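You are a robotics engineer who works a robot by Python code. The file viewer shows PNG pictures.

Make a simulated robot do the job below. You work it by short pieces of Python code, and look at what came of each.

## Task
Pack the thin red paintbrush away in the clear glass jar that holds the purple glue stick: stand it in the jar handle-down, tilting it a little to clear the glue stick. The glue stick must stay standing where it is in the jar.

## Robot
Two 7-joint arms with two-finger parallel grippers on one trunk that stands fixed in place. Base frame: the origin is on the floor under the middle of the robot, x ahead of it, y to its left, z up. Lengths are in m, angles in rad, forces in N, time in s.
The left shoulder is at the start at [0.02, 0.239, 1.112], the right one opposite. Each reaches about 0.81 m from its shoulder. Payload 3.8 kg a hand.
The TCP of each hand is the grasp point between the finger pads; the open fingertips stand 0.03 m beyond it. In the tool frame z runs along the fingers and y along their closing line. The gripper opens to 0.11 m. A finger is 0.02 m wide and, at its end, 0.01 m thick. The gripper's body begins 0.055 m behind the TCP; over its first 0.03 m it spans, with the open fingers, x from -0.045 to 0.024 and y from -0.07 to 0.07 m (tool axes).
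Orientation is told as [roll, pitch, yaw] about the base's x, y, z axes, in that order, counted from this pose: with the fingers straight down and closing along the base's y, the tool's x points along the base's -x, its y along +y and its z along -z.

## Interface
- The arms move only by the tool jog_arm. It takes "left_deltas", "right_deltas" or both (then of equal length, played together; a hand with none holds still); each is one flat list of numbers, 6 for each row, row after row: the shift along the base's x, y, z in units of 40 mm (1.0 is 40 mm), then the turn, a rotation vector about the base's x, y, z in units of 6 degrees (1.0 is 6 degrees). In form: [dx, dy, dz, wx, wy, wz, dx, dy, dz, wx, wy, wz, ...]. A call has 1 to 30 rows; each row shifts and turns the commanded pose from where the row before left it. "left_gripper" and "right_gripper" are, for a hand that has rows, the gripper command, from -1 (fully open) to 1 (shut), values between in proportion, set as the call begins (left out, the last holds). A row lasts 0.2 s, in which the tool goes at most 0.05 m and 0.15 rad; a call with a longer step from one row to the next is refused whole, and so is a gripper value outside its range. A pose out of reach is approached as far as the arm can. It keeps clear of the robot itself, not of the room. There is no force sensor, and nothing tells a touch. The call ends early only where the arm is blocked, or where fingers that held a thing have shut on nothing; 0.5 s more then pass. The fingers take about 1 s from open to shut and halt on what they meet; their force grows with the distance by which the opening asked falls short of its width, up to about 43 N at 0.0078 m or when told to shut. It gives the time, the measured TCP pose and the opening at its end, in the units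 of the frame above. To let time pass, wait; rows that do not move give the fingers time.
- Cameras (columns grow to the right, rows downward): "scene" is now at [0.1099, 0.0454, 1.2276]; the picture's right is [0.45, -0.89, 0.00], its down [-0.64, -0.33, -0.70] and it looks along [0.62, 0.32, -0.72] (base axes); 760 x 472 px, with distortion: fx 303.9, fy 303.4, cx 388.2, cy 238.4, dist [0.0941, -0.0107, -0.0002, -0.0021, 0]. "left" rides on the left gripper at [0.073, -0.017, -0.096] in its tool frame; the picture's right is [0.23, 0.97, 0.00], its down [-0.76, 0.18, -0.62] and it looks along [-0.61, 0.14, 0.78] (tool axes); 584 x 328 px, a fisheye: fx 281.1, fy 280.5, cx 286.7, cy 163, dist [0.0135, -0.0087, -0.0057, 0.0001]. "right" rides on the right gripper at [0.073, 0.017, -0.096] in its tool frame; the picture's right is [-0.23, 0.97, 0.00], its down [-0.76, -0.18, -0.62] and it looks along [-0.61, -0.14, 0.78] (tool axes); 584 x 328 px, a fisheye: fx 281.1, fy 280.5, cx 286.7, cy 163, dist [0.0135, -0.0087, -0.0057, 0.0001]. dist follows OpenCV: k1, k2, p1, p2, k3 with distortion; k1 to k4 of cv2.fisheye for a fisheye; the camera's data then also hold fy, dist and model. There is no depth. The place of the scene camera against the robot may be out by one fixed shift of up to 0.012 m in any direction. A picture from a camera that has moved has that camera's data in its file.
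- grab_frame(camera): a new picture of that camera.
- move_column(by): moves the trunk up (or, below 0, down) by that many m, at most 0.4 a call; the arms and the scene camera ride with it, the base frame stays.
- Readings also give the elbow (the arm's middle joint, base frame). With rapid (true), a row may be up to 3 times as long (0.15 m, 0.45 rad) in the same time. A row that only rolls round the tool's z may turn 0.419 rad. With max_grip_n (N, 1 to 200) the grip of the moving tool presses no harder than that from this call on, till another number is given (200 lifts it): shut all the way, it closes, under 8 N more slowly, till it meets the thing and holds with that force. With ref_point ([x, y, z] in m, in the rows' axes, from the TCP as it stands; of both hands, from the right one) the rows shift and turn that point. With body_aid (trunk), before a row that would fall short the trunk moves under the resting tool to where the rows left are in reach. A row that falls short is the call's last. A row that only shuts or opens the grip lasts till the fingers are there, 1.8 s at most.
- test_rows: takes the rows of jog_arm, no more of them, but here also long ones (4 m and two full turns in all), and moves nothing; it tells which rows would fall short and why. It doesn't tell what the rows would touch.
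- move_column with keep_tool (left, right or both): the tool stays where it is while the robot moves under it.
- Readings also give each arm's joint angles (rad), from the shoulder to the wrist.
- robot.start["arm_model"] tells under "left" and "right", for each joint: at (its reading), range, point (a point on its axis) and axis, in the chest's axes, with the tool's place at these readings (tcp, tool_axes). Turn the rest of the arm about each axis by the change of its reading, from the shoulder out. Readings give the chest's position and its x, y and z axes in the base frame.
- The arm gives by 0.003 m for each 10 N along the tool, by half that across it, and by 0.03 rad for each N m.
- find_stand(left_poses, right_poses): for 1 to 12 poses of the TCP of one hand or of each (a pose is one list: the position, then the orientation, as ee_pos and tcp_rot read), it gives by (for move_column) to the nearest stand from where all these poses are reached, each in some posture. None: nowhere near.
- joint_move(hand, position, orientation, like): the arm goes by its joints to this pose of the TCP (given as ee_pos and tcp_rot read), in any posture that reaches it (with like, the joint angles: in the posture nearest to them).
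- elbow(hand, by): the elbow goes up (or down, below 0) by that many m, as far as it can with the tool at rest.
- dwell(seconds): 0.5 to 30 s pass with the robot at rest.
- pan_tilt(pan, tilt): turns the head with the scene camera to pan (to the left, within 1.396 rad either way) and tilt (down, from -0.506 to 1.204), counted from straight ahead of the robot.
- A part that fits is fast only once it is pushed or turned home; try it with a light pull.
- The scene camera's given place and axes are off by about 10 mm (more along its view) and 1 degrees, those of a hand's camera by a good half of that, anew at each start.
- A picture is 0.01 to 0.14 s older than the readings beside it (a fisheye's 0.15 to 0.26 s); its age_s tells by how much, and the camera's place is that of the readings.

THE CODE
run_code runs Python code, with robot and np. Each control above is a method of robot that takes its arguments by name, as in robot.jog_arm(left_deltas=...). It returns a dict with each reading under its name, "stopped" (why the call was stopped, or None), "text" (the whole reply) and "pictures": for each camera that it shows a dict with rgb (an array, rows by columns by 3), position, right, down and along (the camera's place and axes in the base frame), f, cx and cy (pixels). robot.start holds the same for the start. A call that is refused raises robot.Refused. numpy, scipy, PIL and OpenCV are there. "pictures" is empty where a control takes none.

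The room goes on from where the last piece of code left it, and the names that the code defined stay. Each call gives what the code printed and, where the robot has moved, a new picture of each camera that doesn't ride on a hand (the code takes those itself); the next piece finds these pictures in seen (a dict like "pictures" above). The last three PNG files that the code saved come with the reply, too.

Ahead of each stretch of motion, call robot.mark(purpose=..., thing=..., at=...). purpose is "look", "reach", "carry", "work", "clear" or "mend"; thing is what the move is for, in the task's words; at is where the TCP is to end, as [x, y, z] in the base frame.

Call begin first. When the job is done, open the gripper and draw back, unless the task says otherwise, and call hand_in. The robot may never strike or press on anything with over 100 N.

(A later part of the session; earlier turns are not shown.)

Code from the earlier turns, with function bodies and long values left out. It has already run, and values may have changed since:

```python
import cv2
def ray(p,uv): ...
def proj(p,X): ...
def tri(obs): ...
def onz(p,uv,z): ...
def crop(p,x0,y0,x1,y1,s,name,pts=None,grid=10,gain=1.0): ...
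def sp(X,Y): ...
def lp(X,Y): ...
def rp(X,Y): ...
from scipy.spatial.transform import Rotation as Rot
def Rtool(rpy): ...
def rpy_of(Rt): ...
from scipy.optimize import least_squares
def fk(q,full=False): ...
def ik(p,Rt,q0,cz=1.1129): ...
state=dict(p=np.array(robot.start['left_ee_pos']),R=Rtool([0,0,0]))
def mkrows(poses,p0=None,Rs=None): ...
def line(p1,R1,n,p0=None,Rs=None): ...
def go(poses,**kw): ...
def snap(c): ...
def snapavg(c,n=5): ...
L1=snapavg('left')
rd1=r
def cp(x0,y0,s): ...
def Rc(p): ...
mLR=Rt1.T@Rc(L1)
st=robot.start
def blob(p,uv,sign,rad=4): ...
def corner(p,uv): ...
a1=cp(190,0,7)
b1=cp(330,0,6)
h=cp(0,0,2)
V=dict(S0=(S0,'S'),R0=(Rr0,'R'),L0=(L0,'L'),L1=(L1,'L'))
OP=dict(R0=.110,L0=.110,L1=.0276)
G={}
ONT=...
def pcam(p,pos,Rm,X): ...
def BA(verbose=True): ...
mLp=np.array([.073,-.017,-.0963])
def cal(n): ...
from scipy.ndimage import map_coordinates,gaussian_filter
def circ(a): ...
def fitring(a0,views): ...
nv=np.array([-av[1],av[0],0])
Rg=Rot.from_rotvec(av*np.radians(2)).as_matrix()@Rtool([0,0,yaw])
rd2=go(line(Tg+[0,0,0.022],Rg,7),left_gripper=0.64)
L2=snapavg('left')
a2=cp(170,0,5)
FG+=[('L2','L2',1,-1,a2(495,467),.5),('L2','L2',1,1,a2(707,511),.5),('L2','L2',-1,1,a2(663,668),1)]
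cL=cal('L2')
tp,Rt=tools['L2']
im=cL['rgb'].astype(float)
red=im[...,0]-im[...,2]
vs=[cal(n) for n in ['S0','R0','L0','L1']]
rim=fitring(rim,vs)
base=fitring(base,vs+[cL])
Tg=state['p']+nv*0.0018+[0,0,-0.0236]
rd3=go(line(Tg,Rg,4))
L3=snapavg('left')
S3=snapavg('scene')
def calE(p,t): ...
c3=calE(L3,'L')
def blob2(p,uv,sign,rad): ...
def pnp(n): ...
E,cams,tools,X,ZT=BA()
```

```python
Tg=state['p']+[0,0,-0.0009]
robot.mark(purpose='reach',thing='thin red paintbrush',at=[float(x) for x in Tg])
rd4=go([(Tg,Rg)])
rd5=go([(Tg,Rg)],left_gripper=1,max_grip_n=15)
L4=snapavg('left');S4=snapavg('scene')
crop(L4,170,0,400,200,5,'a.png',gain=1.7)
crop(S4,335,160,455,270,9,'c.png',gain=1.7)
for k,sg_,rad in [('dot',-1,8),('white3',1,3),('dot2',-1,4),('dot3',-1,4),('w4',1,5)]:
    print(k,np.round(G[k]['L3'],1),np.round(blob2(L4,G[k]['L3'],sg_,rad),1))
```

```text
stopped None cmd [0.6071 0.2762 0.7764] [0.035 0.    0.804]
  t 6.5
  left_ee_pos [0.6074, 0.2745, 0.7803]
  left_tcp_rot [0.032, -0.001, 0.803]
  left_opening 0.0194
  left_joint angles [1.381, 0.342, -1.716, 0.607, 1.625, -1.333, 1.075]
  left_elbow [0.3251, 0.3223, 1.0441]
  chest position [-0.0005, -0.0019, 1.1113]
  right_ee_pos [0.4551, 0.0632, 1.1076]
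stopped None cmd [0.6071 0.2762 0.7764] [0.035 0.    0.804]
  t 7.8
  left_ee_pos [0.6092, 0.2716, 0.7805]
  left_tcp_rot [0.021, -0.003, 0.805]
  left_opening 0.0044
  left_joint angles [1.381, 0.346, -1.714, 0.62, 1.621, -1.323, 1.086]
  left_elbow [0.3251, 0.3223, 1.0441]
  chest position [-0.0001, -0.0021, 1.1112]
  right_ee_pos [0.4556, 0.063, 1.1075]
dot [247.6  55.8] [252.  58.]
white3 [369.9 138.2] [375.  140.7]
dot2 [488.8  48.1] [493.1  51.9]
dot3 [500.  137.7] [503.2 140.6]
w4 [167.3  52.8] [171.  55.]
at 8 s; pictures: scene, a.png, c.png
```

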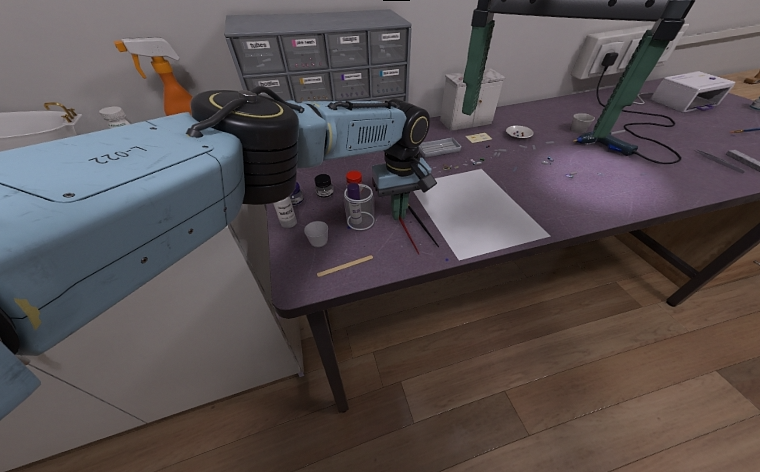

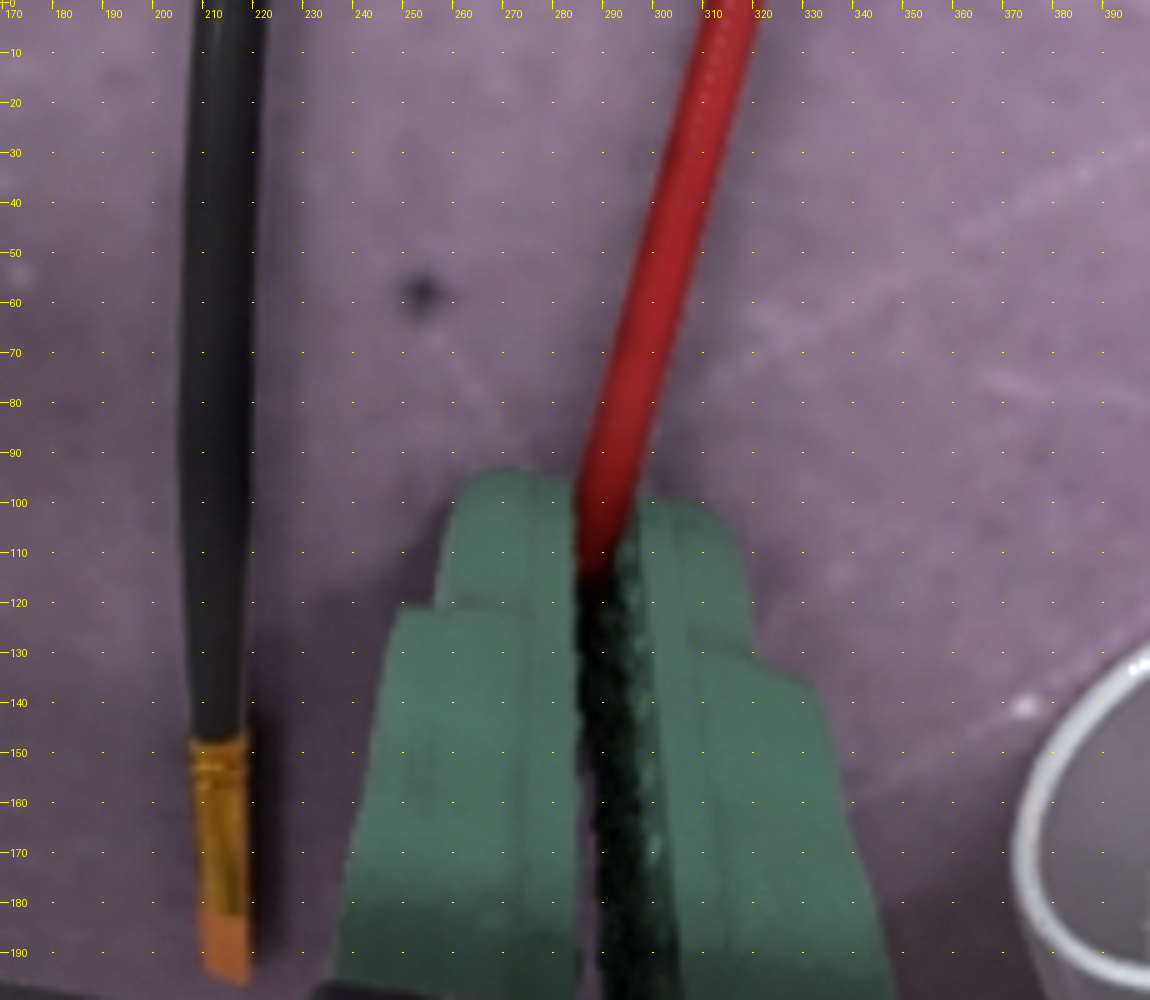

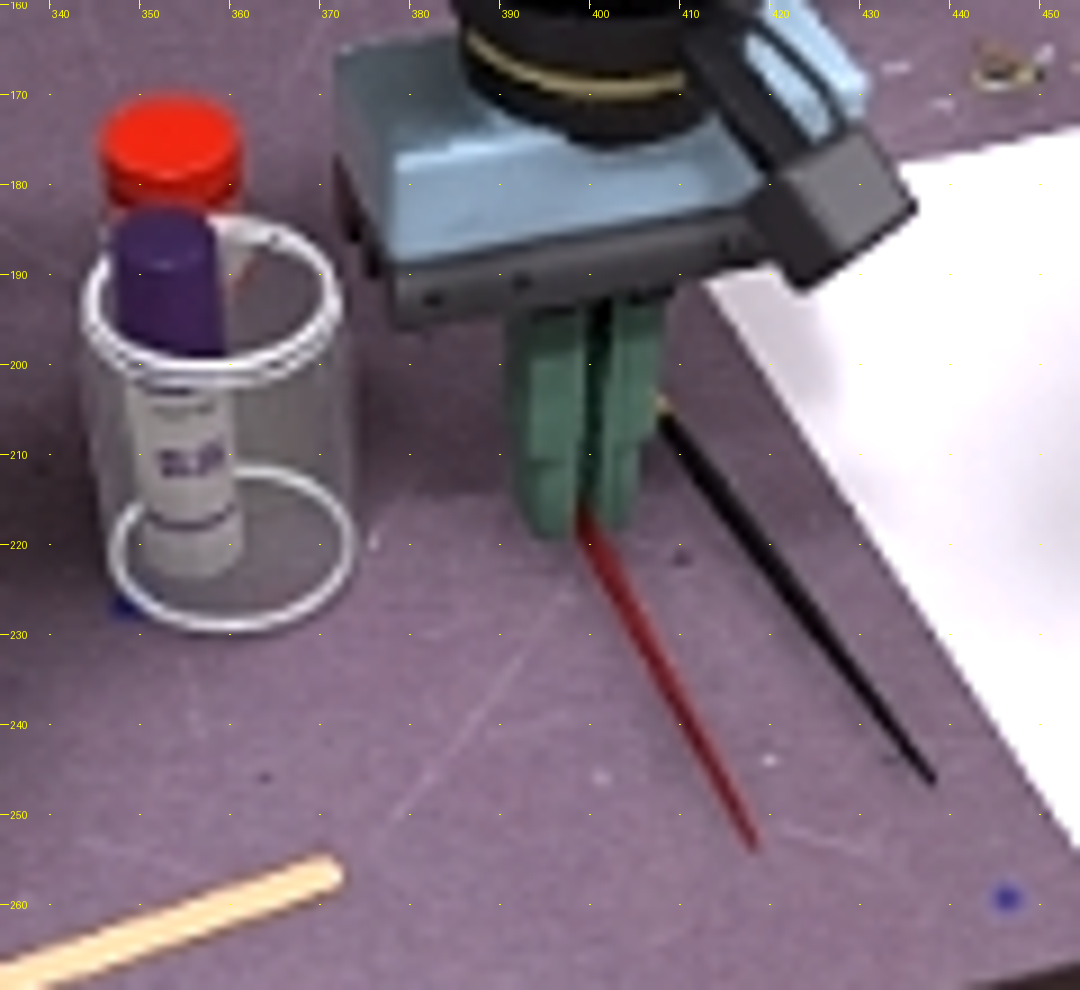

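```python
Tl=state['p']-nv*0.008+[0,0,0.095]
robot.mark(purpose='carry',thing='thin red paintbrush',at=[0.548,0.320,0.876])
rd6=go(line(Tl,Rg,6))
L5=snapavg('left');S5=snapavg('scene');Rr5=snapavg('right')
crop(L5,170,0,400,200,5,'a.png',gain=1.7)
crop(S5,335,140,455,250,9,'c.png',gain=1.7)
crop(Rr5,350,10,510,130,8,'b.png',gain=1.7)
```

```text
stopped None cmd [0.6128 0.2707 0.8714] [0.035 0.    0.804]
  t 9.5
  left_ee_pos [0.6122, 0.27, 0.8719]
  left_tcp_rot [0.032, 0.002, 0.806]
  left_opening 0.005
  left_joint angles [1.539, 0.393, -1.721, 0.733, 1.658, -1.471, 1.141]
  left_elbow [0.328, 0.3347, 1.0998]
  chest position [0.0004, 0.0011, 1.1105]
  right_ee_pos [0.4555, 0.0642, 1.1075]
at 9 s; pictures: scene, a.png, c.png, b.png
```

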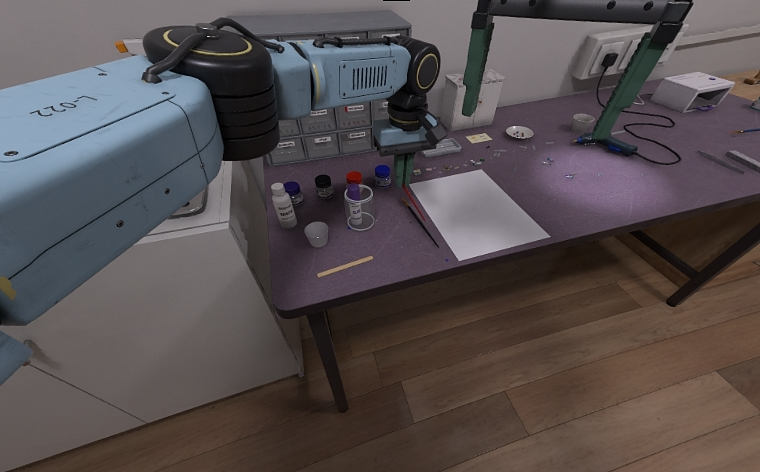

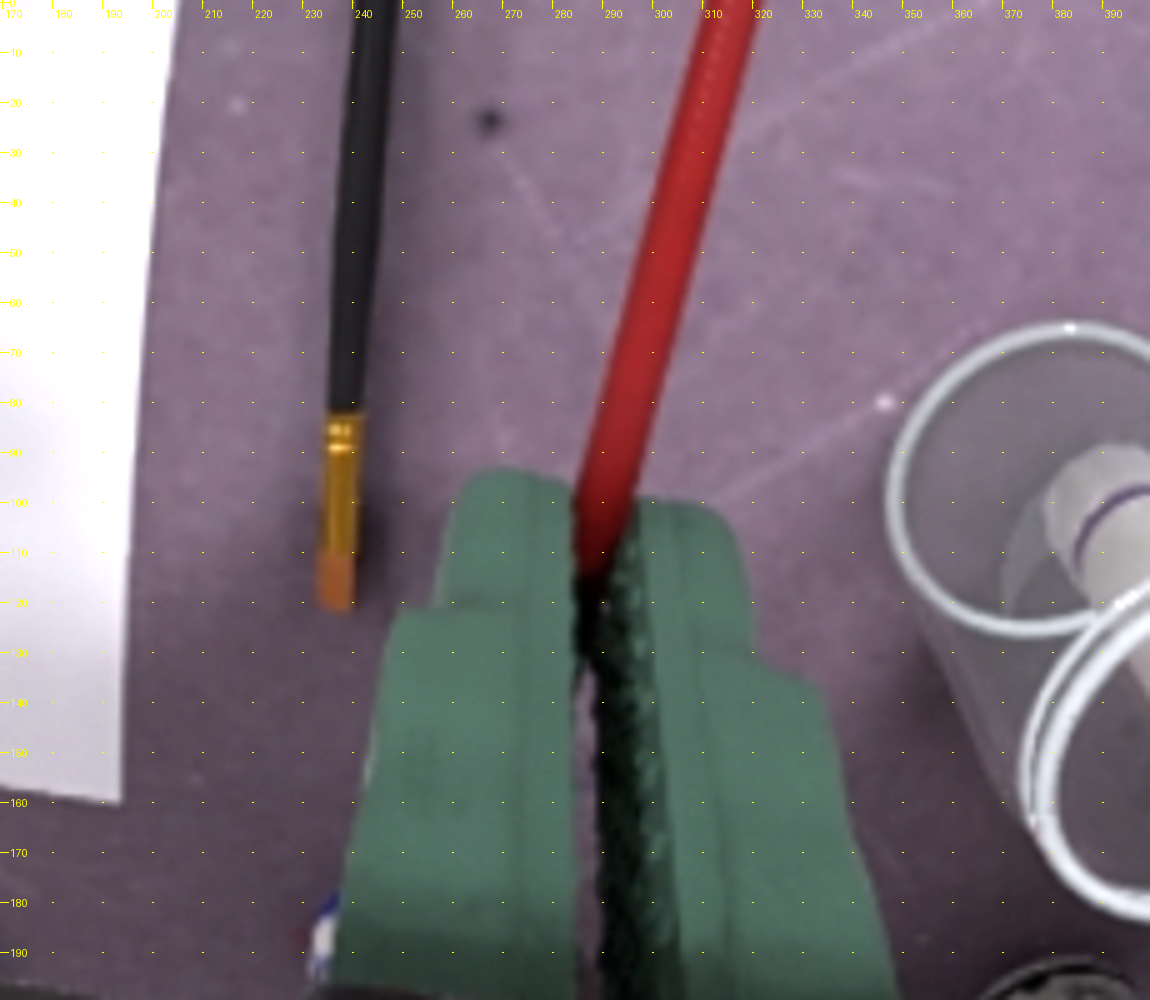

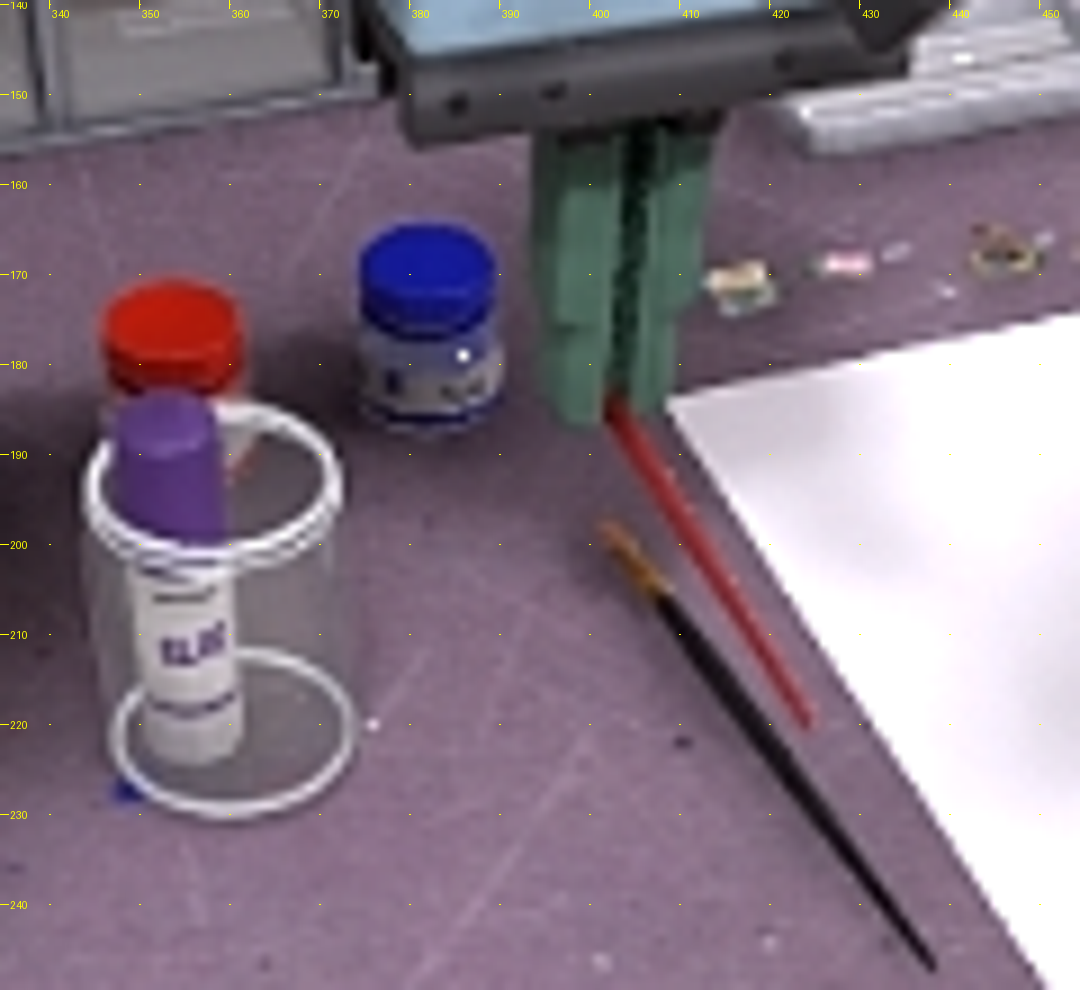

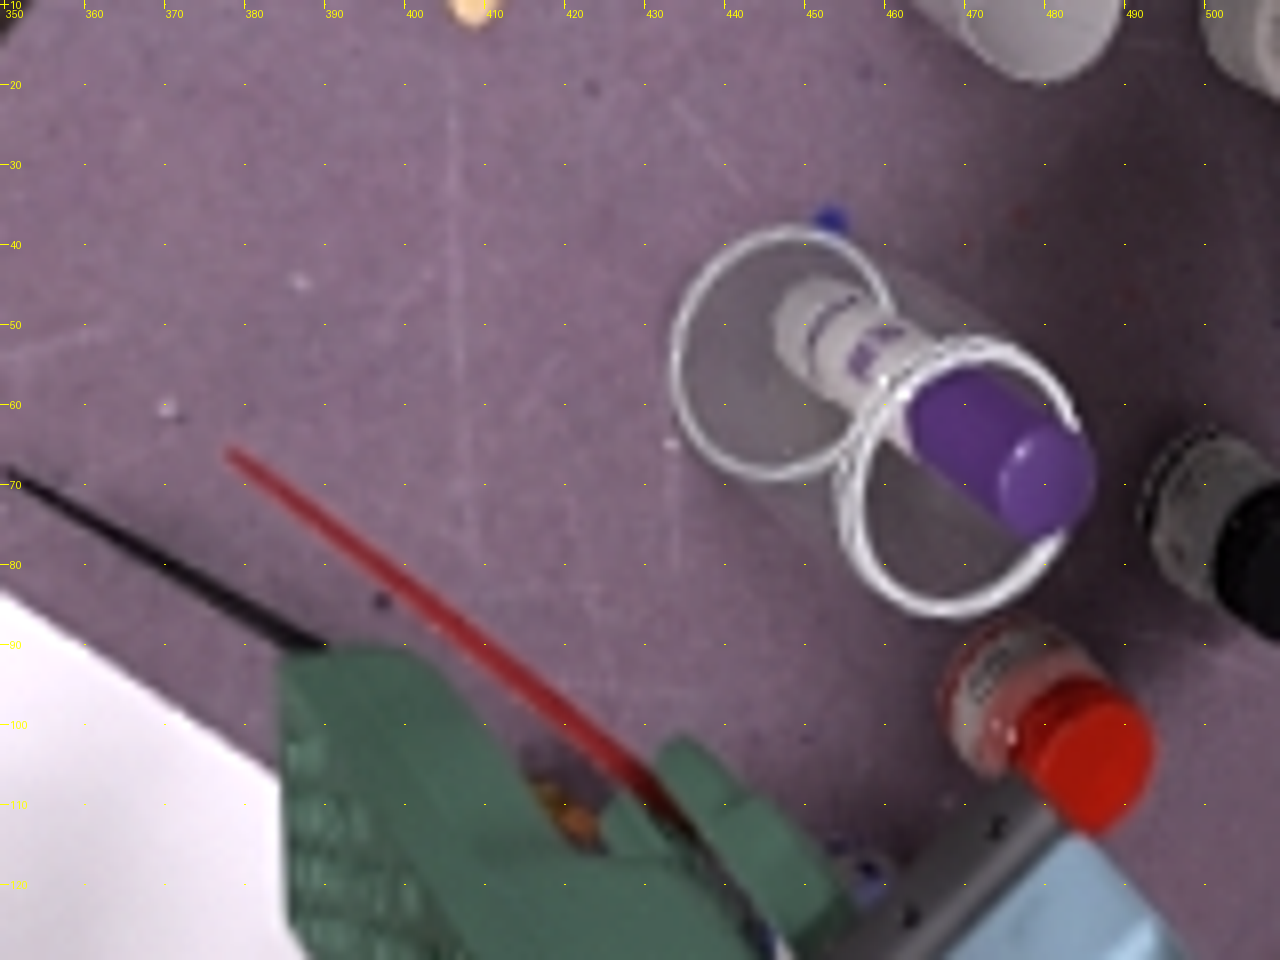

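```python
def reg(p,ref,box):
    # calibrated reference view with the small image shift to p taken out
    x0,y0,x1,y1=box;g=lambda q:cv2.cvtColor(q['rgb'][y0:y1,x0:x1],cv2.COLOR_RGB2GRAY).astype(np.float32)
    W=np.eye(2,3,dtype=np.float32);cc,W=cv2.findTransformECC(g(V[ref][0]),g(p),W,cv2.MOTION_TRANSLATION,(3,100,1e-6),None,3)
    c=cal(ref);c['rgb']=p['rgb'];c['cx']+=float(W[0,2]);c['cy']+=float(W[1,2]);print(ref,'shift',W[:,2].round(2),round(cc,3));return c
cS=reg(S5,'S0',(440,235,490,270));cR=reg(Rr5,'R0',(300,50,345,100))
cs=cp(335,140,9);cr=cp(350,10,8)
Fe,e=tri([(cS,cs(811,727)),(cR,cr(226,452))])
tp=np.array(rd6['left_ee_pos']);Rt=Rtool(rd6['left_tcp_rot']);print(Fe,e,'in tool',(Rt.T@(Fe-tp)).round(4))
tp3,Rt3=tools['L3'];print('from table',(Rt3.T@(X['redend']-tp3)).round(4),(Rt3.T@(X['redferr']-tp3)).round(4))
vs=[cal(n) for n in ['S0','R0','L0','L1']]
rim=fitring(rim,vs);base=fitring(base,vs+[cal('L2'),cal('L3')]);print('rim',rim,'base',base)
gp=np.array([onz(cal('L1'),b1(*u),0.846) for u in [(648,885),(630,945),(580,988),(525,1000),(470,975)]])
sg=least_squares(lambda a:np.hypot(gp[:,0]-a[0],gp[:,1]-a[1])-a[2],[.549,.35,.012]).x;print('glue',sg)
glue=np.array([sg[0],sg[1],.846,sg[2]])
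J=np.r_[(rim[:2]+base[:2])/2,0];u=J-np.r_[glue[:2],0];print(np.linalg.norm(u));u/=np.linalg.norm(u);print(u)
ft=np.array([0.1225,0,0.0310]);gt=np.array([0,0,0.0285]);bt=(gt-ft)/np.linalg.norm(gt-ft)
def Rplace(tilt,ud,hy):
    b=np.array([0,0,1.])*np.cos(tilt)+ud*np.sin(tilt);f=np.array([np.cos(hy),np.sin(hy),0])
    y=np.cross(b,f);y/=np.linalg.norm(y);yt=np.array([0,1.,0]);yt=yt-bt*(bt@yt)
    return np.stack([b,y,np.cross(b,y)],1)@np.stack([bt,yt,np.cross(bt,yt)],1).T
Rp=Rplace(np.radians(11),u,np.radians(-5));print(rpy_of(Rp),Rp.round(2))
Fh=J+u*0.015+[0,0,0.856];Ph=Fh-Rp@ft;Ff=J+u*.007+[0,0,.753];Pf=Ff-Rp@ft;print(Ph,Pf)
F0=state['p']+state['R']@ft;w=Rot.from_matrix(Rp@state['R'].T).as_rotvec();n=22;arc=[]
q=np.array(rd6['left_joint angles'])
for i in range(1,n+1):
    s=.5-.5*np.cos(np.pi*i/n);Ri=Rot.from_rotvec(w*s).as_matrix()@state['R']
    Fi=F0+s*(Fh-F0)+[0,0,0.018*np.sin(np.pi*s)];arc.append((Fi-Ri@ft,Ri))
    q,e=ik(*arc[-1],q,1.111)
    if i%3==1: print(Fi.round(3),arc[-1][0].round(3),q.round(2),round(e,4),'wrist',(arc[-1][0]-Ri[:,2]*.19).round(3))
print(robot.test_rows(left_deltas=mkrows(arc+[(Pf,Rp)]))['text'])
```

```text
S0 shift [-0.07 -0.22] 0.996
R0 shift [-0.01  0.03] 1.0
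[0.5263053  0.18166972 0.84179027] [0.0008182270044336154, 0.0008182270044336047] in tool [ 0.1231 -0.0002  0.0304]
from table [1.224e-01 1.000e-04 3.100e-02] [-0.0203  0.0005  0.0287]
rim [0.55488467 0.34345704 0.82947401 0.02792328] base [0.5546987  0.34315592 0.75109049 0.0294196 ]
glue [0.54760328 0.35288842 0.01213128]
0.011978590369412281
[ 0.60010428 -0.79992178  0.        ]
[ 0.7756392  -1.36476604 -0.85222268] [[-0.13  0.09  0.99]
 [ 0.15  0.99 -0.07]
 [-0.98  0.14 -0.15]]
[0.54968991 0.31446286 0.98043713] [0.54488908 0.32086223 0.87743713]
[0.527 0.184 0.841] [0.613 0.271 0.873] [ 1.54  0.4  -1.72  0.74  1.65 -1.47  1.14] 0.0 wrist [0.617 0.266 1.063]
[0.53  0.195 0.846] [0.617 0.275 0.89 ] [ 1.59  0.47 -1.74  0.91  1.58 -1.4   1.19] 0.0 wrist [0.601 0.261 1.079]
[0.535 0.217 0.856] [0.621 0.281 0.924] [ 1.67  0.6  -1.78  1.2   1.41 -1.29  1.26] 0.0 wrist [0.565 0.255 1.104]
[0.543 0.247 0.865] [0.615 0.287 0.961] [ 1.74  0.75 -1.82  1.53  1.12 -1.17  1.35] 0.0 wrist [0.508 0.255 1.115]
[0.551 0.278 0.867] [0.597 0.293 0.983] [ 1.75  0.91 -1.85  1.82  0.72 -1.06  1.44] 0.0 wrist [0.447 0.268 1.097]
[0.557 0.306 0.863] [0.574 0.302 0.988] [ 1.67  1.07 -1.87  2.    0.28 -0.95  1.52] 0.0 wrist [0.398 0.293 1.058]
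[0.562 0.325 0.858] [0.556 0.311 0.983] [ 1.57  1.17 -1.87  2.06 -0.09 -0.85  1.62] 0.0 wrist [0.37  0.317 1.022]
[0.564 0.331 0.856] [0.55  0.314 0.98 ] [ 1.53  1.21 -1.87  2.07 -0.24 -0.82  1.68] 0.0 wrist [0.362 0.327 1.008]
every row is in reach
at 9 s; pictures: scene
```

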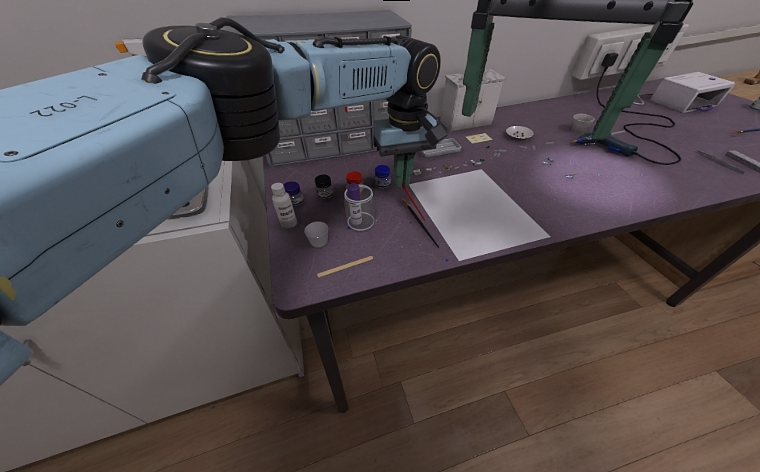

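```python
robot.mark(purpose='carry',thing='thin red paintbrush',at=[float(x) for x in Pf])
rd7=go(arc)
L6=snapavg('left');S6=snapavg('scene');Rr6=snapavg('right')
cS=reg(S6,'S0',(440,235,490,270));cR=reg(Rr6,'R0',(300,50,345,100));cL=calE(L6,'L')
tp=np.array(rd7['left_ee_pos']);Rt=Rtool(rd7['left_tcp_rot']);print(Rot.from_matrix(Rt@Rp.T).as_rotvec(),tp+Rt@ft,Fh)
bp=np.array([tp+Rt@(ft+bt*s) for s in [0,.03,.06,.09,.15,.178]])
crop(cS,300,110,440,240,7,'c.png',gain=1.7,pts=proj(cS,bp))
crop(cR,420,30,560,170,7,'b.png',gain=1.7,pts=proj(cR,bp))
crop(cL,0,0,584,328,2,'a.png',gain=1.3,pts=proj(cL,bp),grid=0)
```

```text
stopped None cmd [0.5497 0.3145 0.9804] [ 0.776 -1.365 -0.852]
  t 14.3
  left_ee_pos [0.5492, 0.3137, 0.9799]
  left_tcp_rot [0.782, -1.366, -0.856]
  left_opening 0.005
  left_joint angles [1.578, 1.196, -1.932, 2.07, -0.26, -0.829, 1.714]
  left_elbow [0.1646, 0.5261, 1.101]
  chest position [0.0004, 0.0013, 1.1131]
  right_ee_pos [0.4553, 0.0644, 1.1077]
S0 shift [-0.16  0.28] 0.998
R0 shift [-0.03 -0.03] 1.0
[-7.81268048e-05 -1.78881351e-03  2.44975765e-03] [0.56348462 0.33056985 0.85548695] [0.56379325 0.33130765 0.856     ]
at 14 s; pictures: scene, c.png, b.png, a.png
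```

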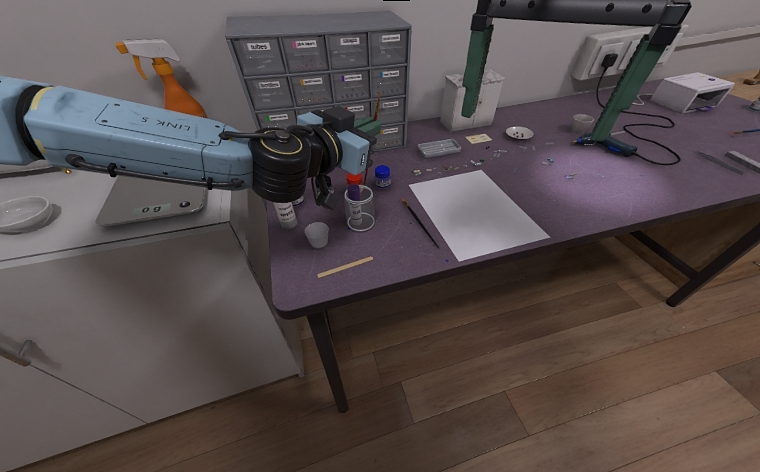

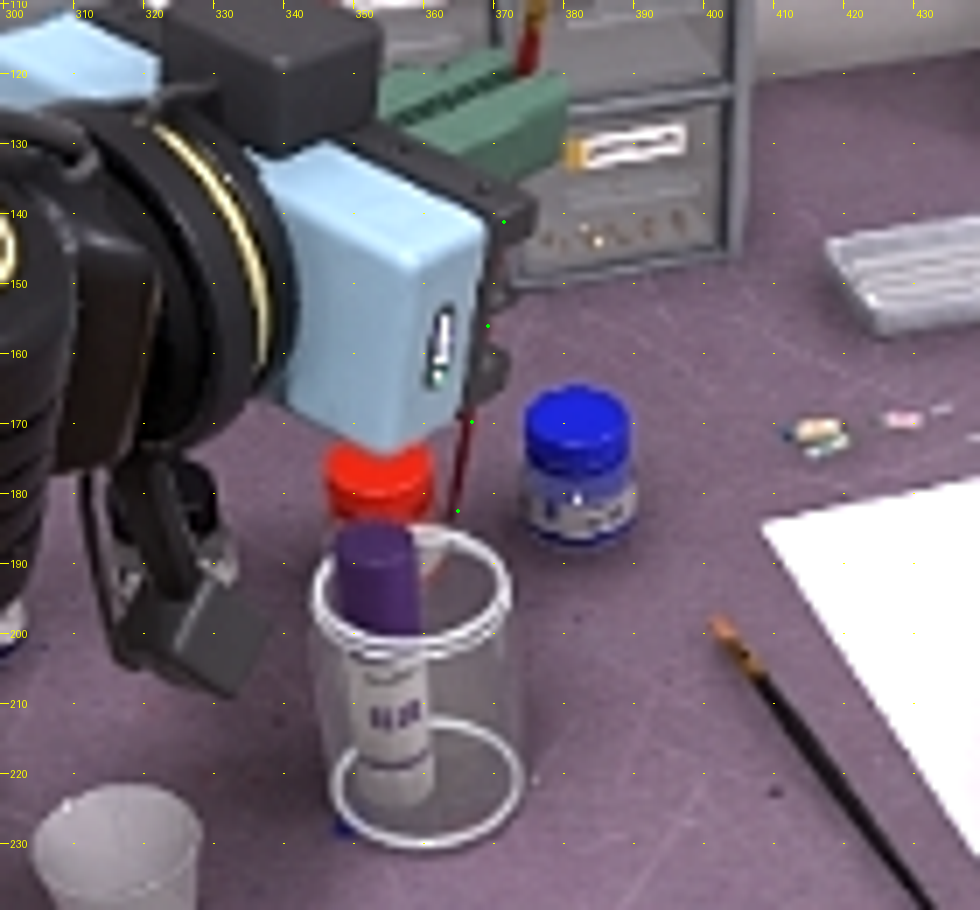

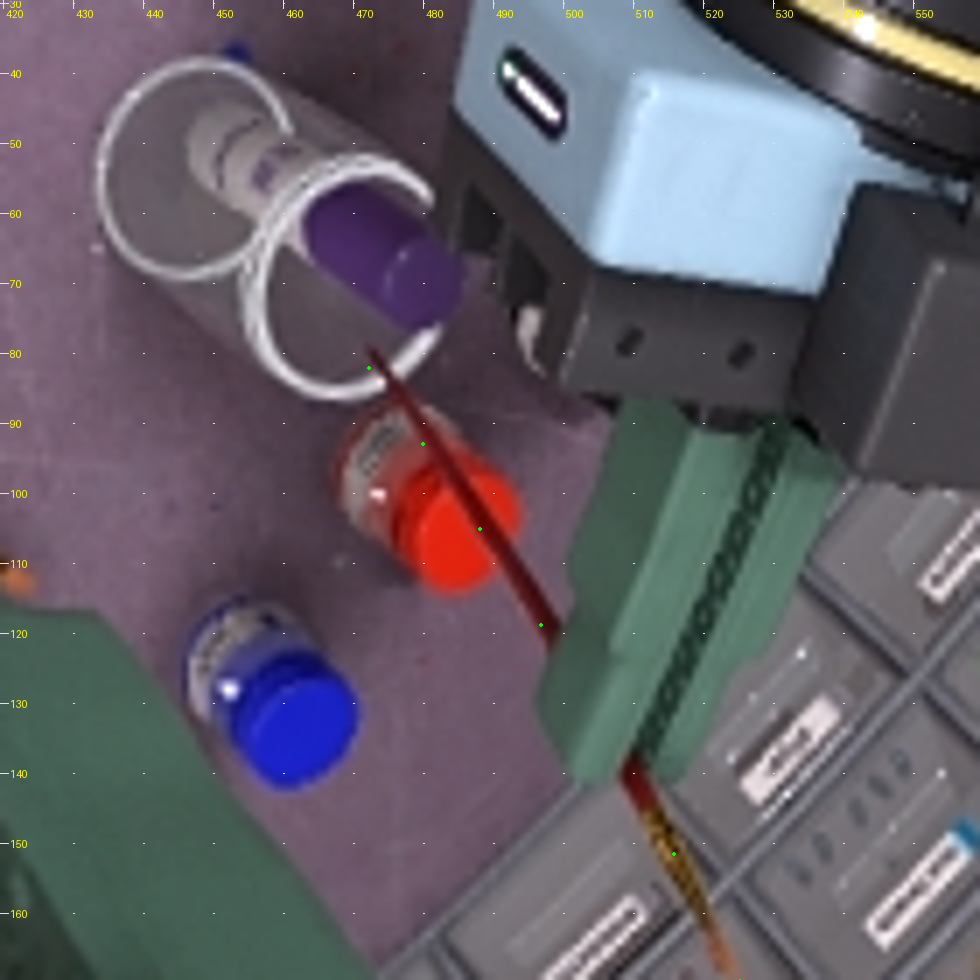

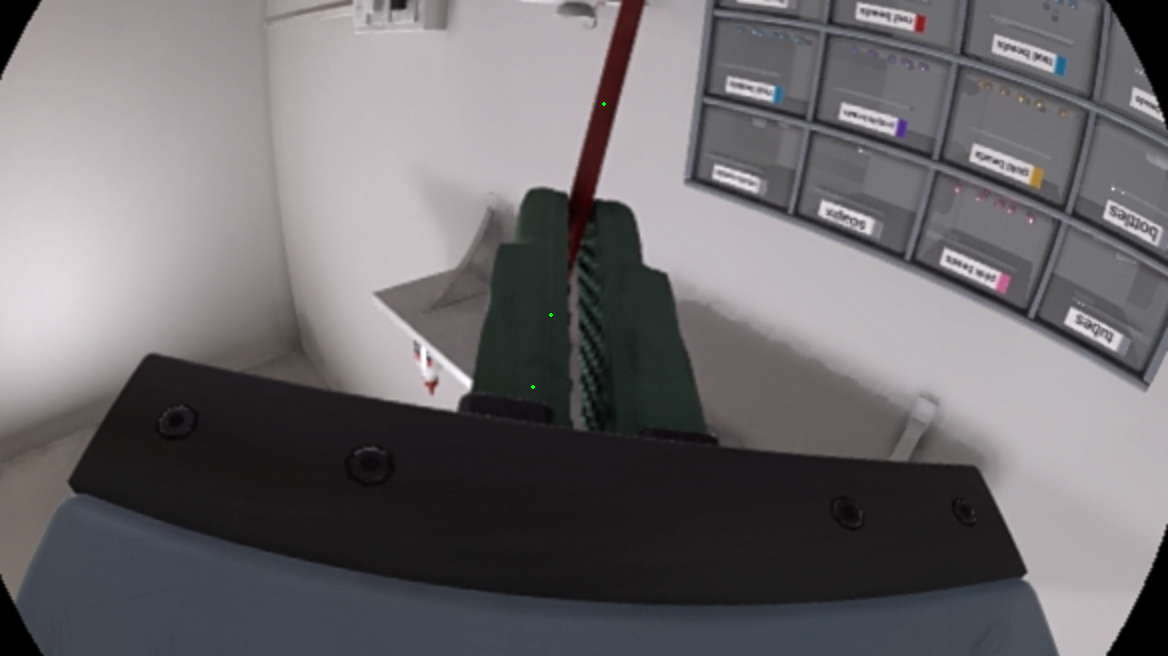

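```python
cs=cp(300,110,7);cr=cp(420,30,7)
Fe,e=tri([(cS,cs(454,520)),(cR,cr(371,347))]);print(Fe,e,'in tool',(Rt.T@(Fe-tp)).round(4))
print(onz(cS,cs(454,520),.855),onz(cR,cr(371,347),.855))
Ge,e=tri([(cS,cs(532,30)),(cR,cr(648,808))]);print(Ge,e,'in tool',(Rt.T@(Ge-tp)).round(4))
for Lx in [L4,L5,L6]:
    im=Lx['rgb'].astype(float);o=[]
    for y in [3,20,40,60,80]:
        xc=int(316-y*.26);xs=np.arange(xc-9,xc+10);b=im[y-1:y+2,xs,2].mean(0);bg=np.linspace(b[0],b[-1],19);dk=np.clip((bg-b)/(bg-b.min()),0,.8)/.8
        o.append((round((dk*xs).sum()/dk.sum(),2),round(dk.sum(),2)))
    print(o)
crop(cS,350,85,400,135,16,'c.png',gain=1.9,pts=proj(cS,bp))
crop(cR,490,125,545,180,16,'b.png',gain=1.9,pts=proj(cR,bp))
```

```text
[0.55755545 0.32883008 0.85701582] [0.0004562144195016766, 0.0004562144195015902] in tool [ 0.1215 -0.002   0.025 ]
[0.55968908 0.32980045 0.855     ] [0.55866962 0.33082311 0.855     ]
[0.57916599 0.30947668 0.99228238] [0.0004640718197476132, 0.0004640718197475881] in tool [-0.0168  0.0001  0.0281]
[(np.float64(315.35), np.float64(12.63)), (np.float64(310.79), np.float64(12.71)), (np.float64(305.56), np.float64(12.82)), (np.float64(300.25), np.float64(13.02)), (np.float64(295.11), np.float64(13.14))]
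[(np.float64(315.45), np.float64(12.41)), (np.float64(310.96), np.float64(12.5)), (np.float64(305.65), np.float64(12.72)), (np.float64(300.47), np.float64(12.46)), (np.float64(295.21), np.float64(12.38))]
[(np.float64(315.51), np.float64(12.1)), (np.float64(310.89), np.float64(12.39)), (np.float64(305.65), np.float64(12.38)), (np.float64(300.38), np.float64(12.43)), (np.float64(295.1), np.float64(12.47))]
at 14 s; pictures: c.png, b.png
```

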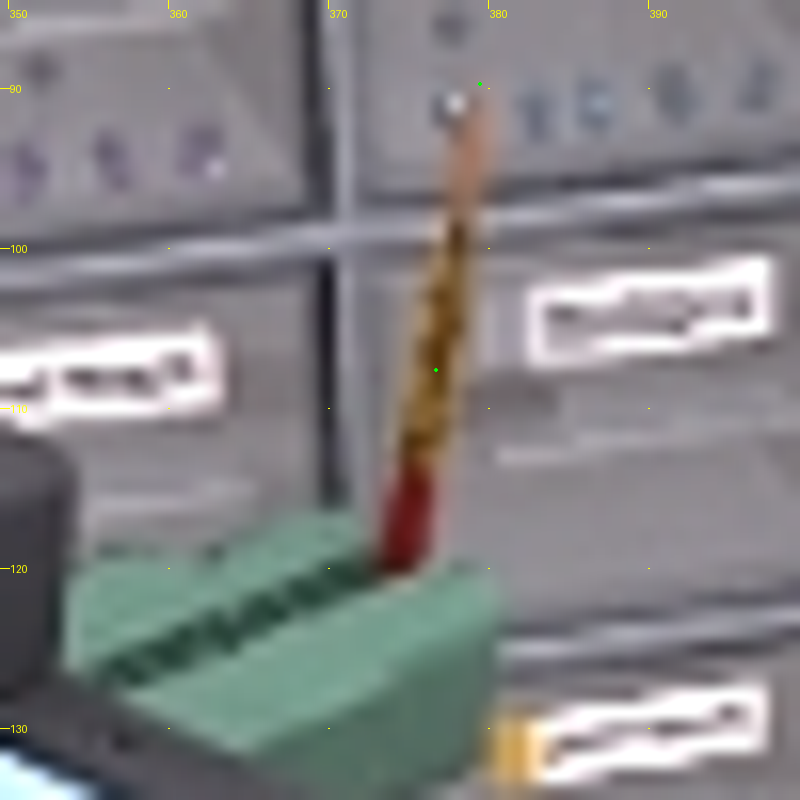

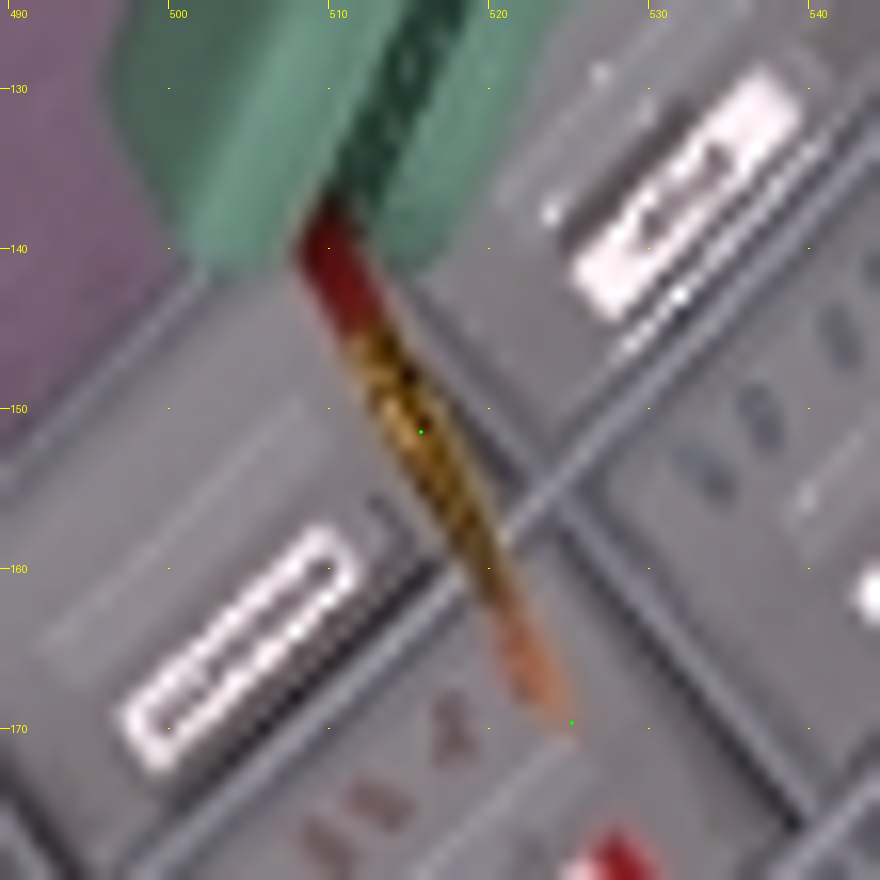

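```python
ft=np.array([0.1228,-0.0003,0.0268]);gt=np.array([0,0,0.0287]);bt=(gt-ft)/np.linalg.norm(gt-ft)
Rp=Rplace(np.radians(11),u,np.radians(-5));Ff=J+u*.007+[0,0,.753];Pf=Ff-Rp@ft;print(Rp.round(3),Pf)
cup=tri([(cal('S0'),(316.4,229.3)),(cal('L0'),lp(800,238)),(cal('L1'),b1(917,610))]);print('cup rim',cup)
print('bottle top',tri([(cal('S0'),(277.5,187)),(cal('L0'),h(631,277))]))
for nm,pt in dict(cam=[.073,-.017,-.096],railL=[.024,.056,-.055],railR=[.024,-.056,-.055],finger=[.01,.02,0],wrist=[0,0,-.19]).items(): print(nm,(Pf+Rp@pt).round(3))
```

```text
[[-0.099  0.087  0.991]
 [ 0.154  0.986 -0.071]
 [-0.983  0.146 -0.111]] [0.54460458 0.32098945 0.87674036]
cup rim (array([0.45900508, 0.3894709 , 0.7840938 ]), [0.0007648450286080179, 0.0007303442288235336, 0.00026953804943660395])
bottle top (array([0.47195578, 0.47962354, 0.85068277]), [0.0006409407708047163, 0.0006409407708045891])
cam [0.441 0.322 0.813]
railL [0.493 0.384 0.867]
railR [0.483 0.273 0.851]
finger [0.545 0.342 0.87 ]
wrist [0.356 0.334 0.898]
at 14 s; pictures: none, as the robot has not moved
```

```python
robot.mark(purpose='carry',thing='thin red paintbrush',at=[float(x) for x in Pf])
P1=Pf+[0,0,0.006]
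seg=line(P1,Rp,11)
Rs=state['R'];w=Rot.from_matrix(Rp@Rs.T).as_rotvec()
seg=[(p,Rot.from_rotvec(w*min(1,(i+1)/4)).as_matrix()@Rs) for i,(p,_) in enumerate(seg)]
rd8=go(seg)
L7=snapavg('left');S7=snapavg('scene');Rr7=snapavg('right')
cS=reg(S7,'S0',(440,235,490,270));cR=reg(Rr7,'R0',(300,50,345,100));cL=calE(L7,'L')
tp=np.array(rd8['left_ee_pos']);Rt=Rtool(rd8['left_tcp_rot']);print(Rot.from_matrix(Rt@Rp.T).as_rotvec(),tp+Rt@ft,Ff)
bp=np.array([tp+Rt@(ft+bt*s) for s in [0,.03,.06,.09,.15,.178]])
crop(cS,310,140,420,250,8,'c.png',gain=1.7,pts=proj(cS,bp))
crop(cR,420,30,520,130,10,'b.png',gain=1.7,pts=proj(cR,bp))
crop(cL,180,0,460,160,4,'a.png',gain=1.3,pts=proj(cL,np.vstack([bp,circ(rim)[::4],circ(glue)[::8]])),grid=20)
```

```text
stopped None cmd [0.5446 0.321  0.8827] [ 0.92  -1.387 -0.999]
  t 16.9
  left_ee_pos [0.544, 0.3195, 0.8817]
  left_tcp_rot [0.906, -1.387, -0.985]
  left_opening 0.005
  left_joint angles [1.316, 1.117, -1.943, 1.911, -0.648, -0.88, 2.009]
  left_elbow [0.1761, 0.5186, 1.058]
  chest position [0.0016, -0.0001, 1.1112]
  right_ee_pos [0.4554, 0.0643, 1.1076]
S0 shift [-0.11 -0.09] 0.999
R0 shift [-0.02 -0.07] 1.0
[-0.00164255  0.00201681  0.0005901 ] [0.5581285  0.33602269 0.75790357] [0.55899242 0.33770703 0.753     ]
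at 17 s; pictures: scene, c.png, b.png, a.png
```

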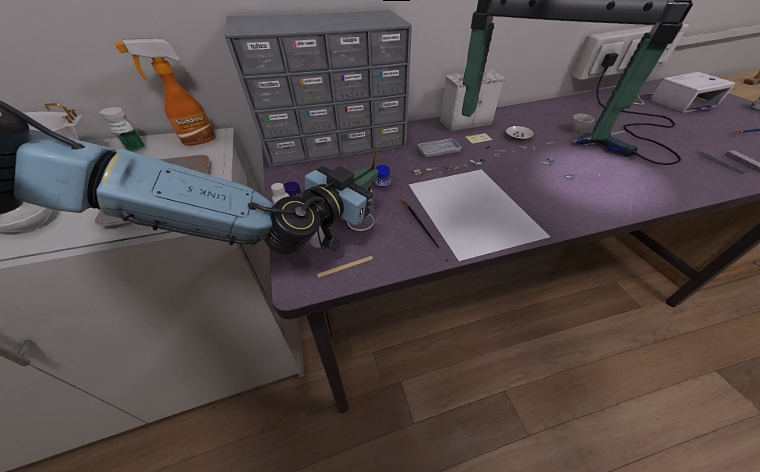

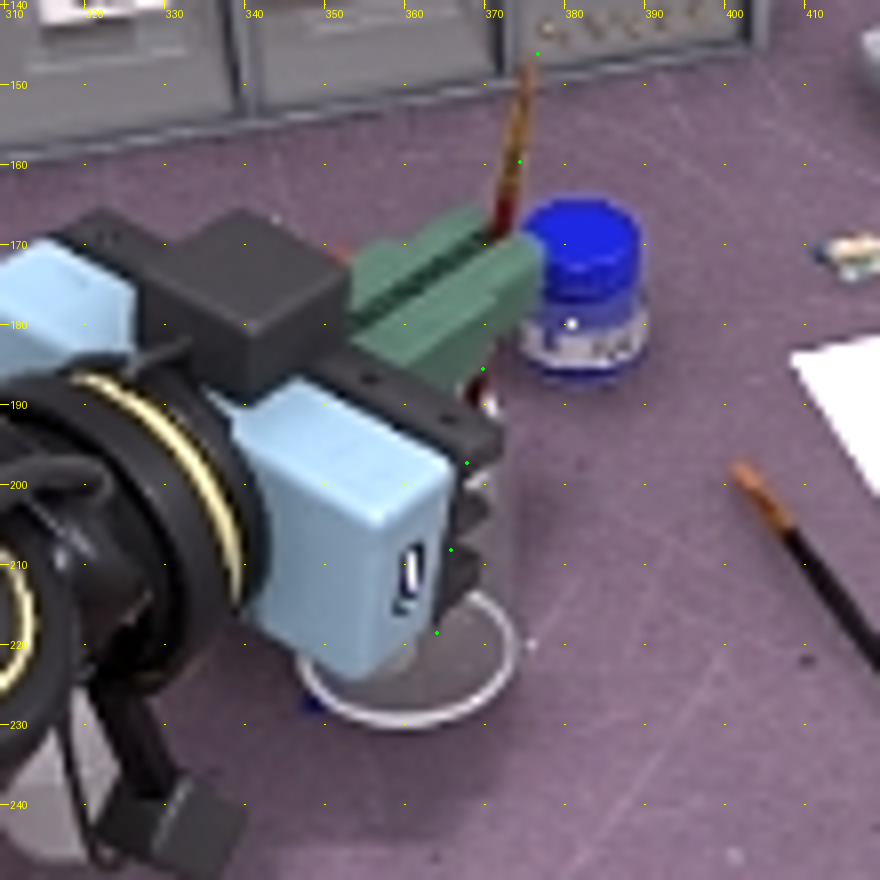

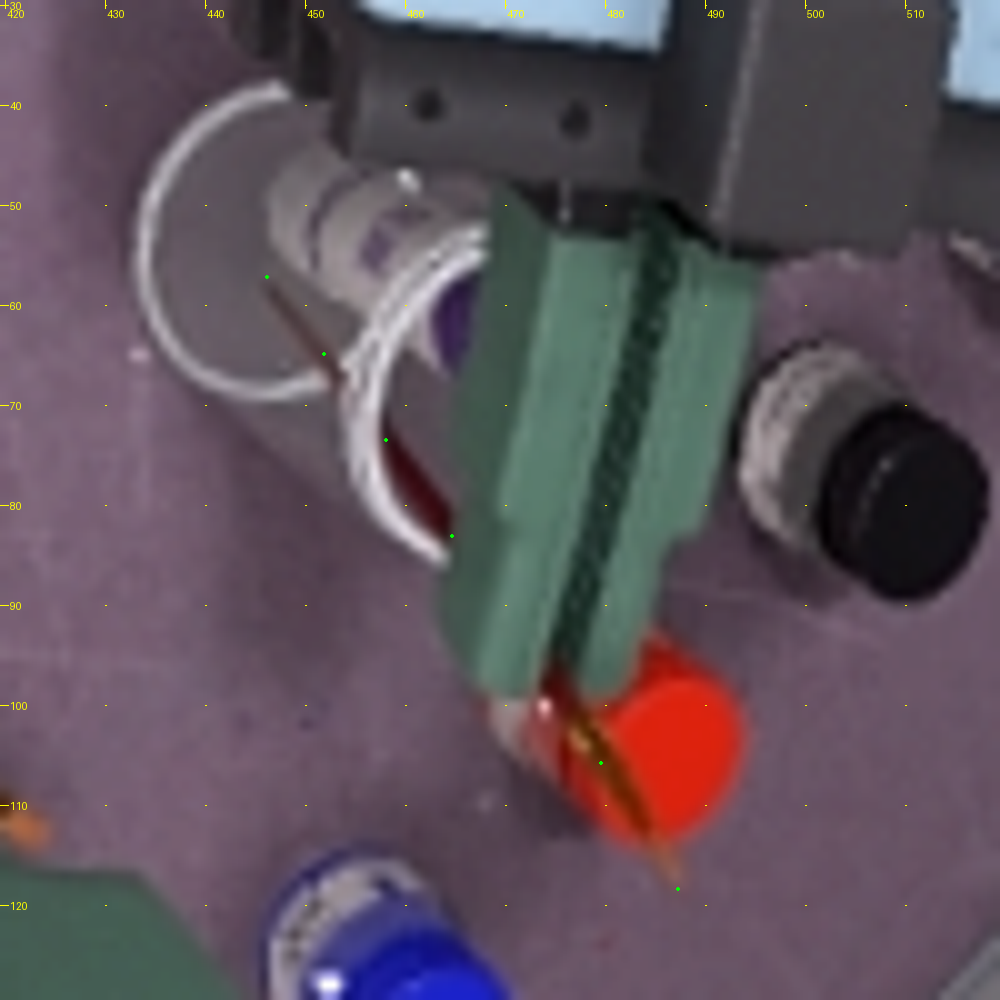

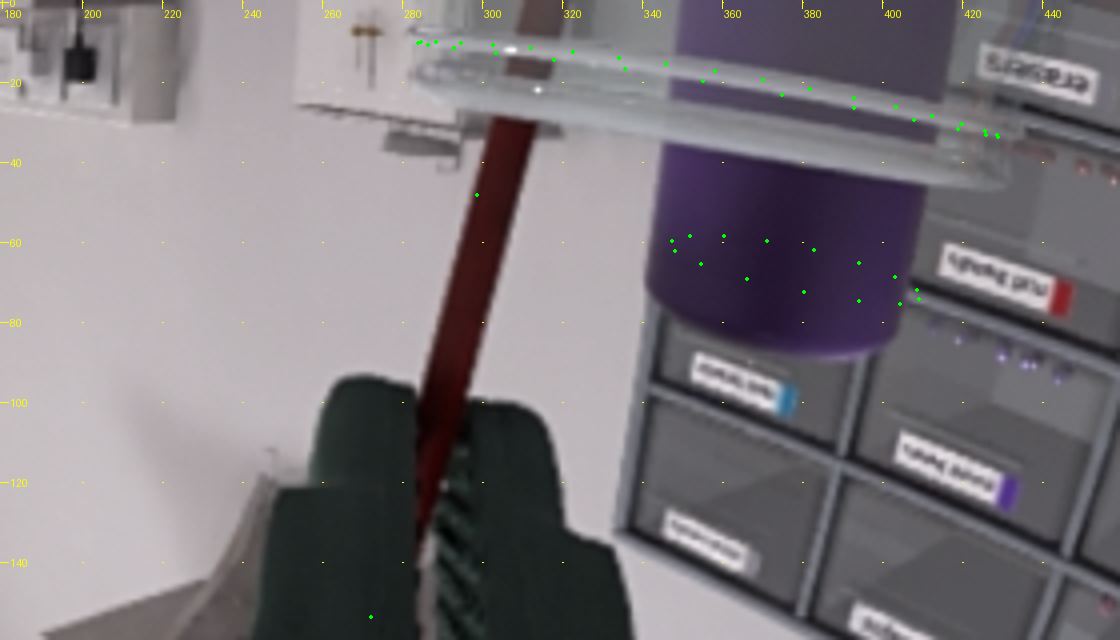

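```python
cT=dict(L7);Rm=mLR@Rot.from_rotvec(E['L'][3:]).as_matrix();cT.update(position=mLp+mLR@E['L'][:3],right=Rm[:,0],down=Rm[:,1],along=Rm[:,2])
for uv in [(310,22),(311,18),(290,97.5)]: print(uv,onz(cT,uv,0.028).round(4))
cW=dict(L7);Rw=Rt@Rm;cW.update(position=tp+Rt@cT['position'],right=Rw[:,0],down=Rw[:,1],along=Rw[:,2]);print(cW['position'],cL['position'])
crop(cW,270,0,450,110,7,'a.png',gain=1.3,pts=proj(cW,np.vstack([circ(rim+[0,0,.003,0])[::4],circ(glue+[0,0,.004,0])[::8]])),grid=10)
# floor height from the glue stick's foot
c3=cal('L3');c2=cal('L2')
crop(c2,380,110,470,190,12,'b.png',gain=1.5,pts=proj(c2,circ([*glue[:2],.752,.0118])[::5]))
```

```text
(310, 22) [ 0.0476 -0.0002  0.028 ]
(311, 18) [ 0.0494 -0.0002  0.028 ]
(290, 97.5) [ 0.0104 -0.0003  0.028 ]
[0.4431862  0.31976285 0.82502938] [0.44357173 0.32164304 0.82728992]
at 17 s; pictures: a.png, b.png
```

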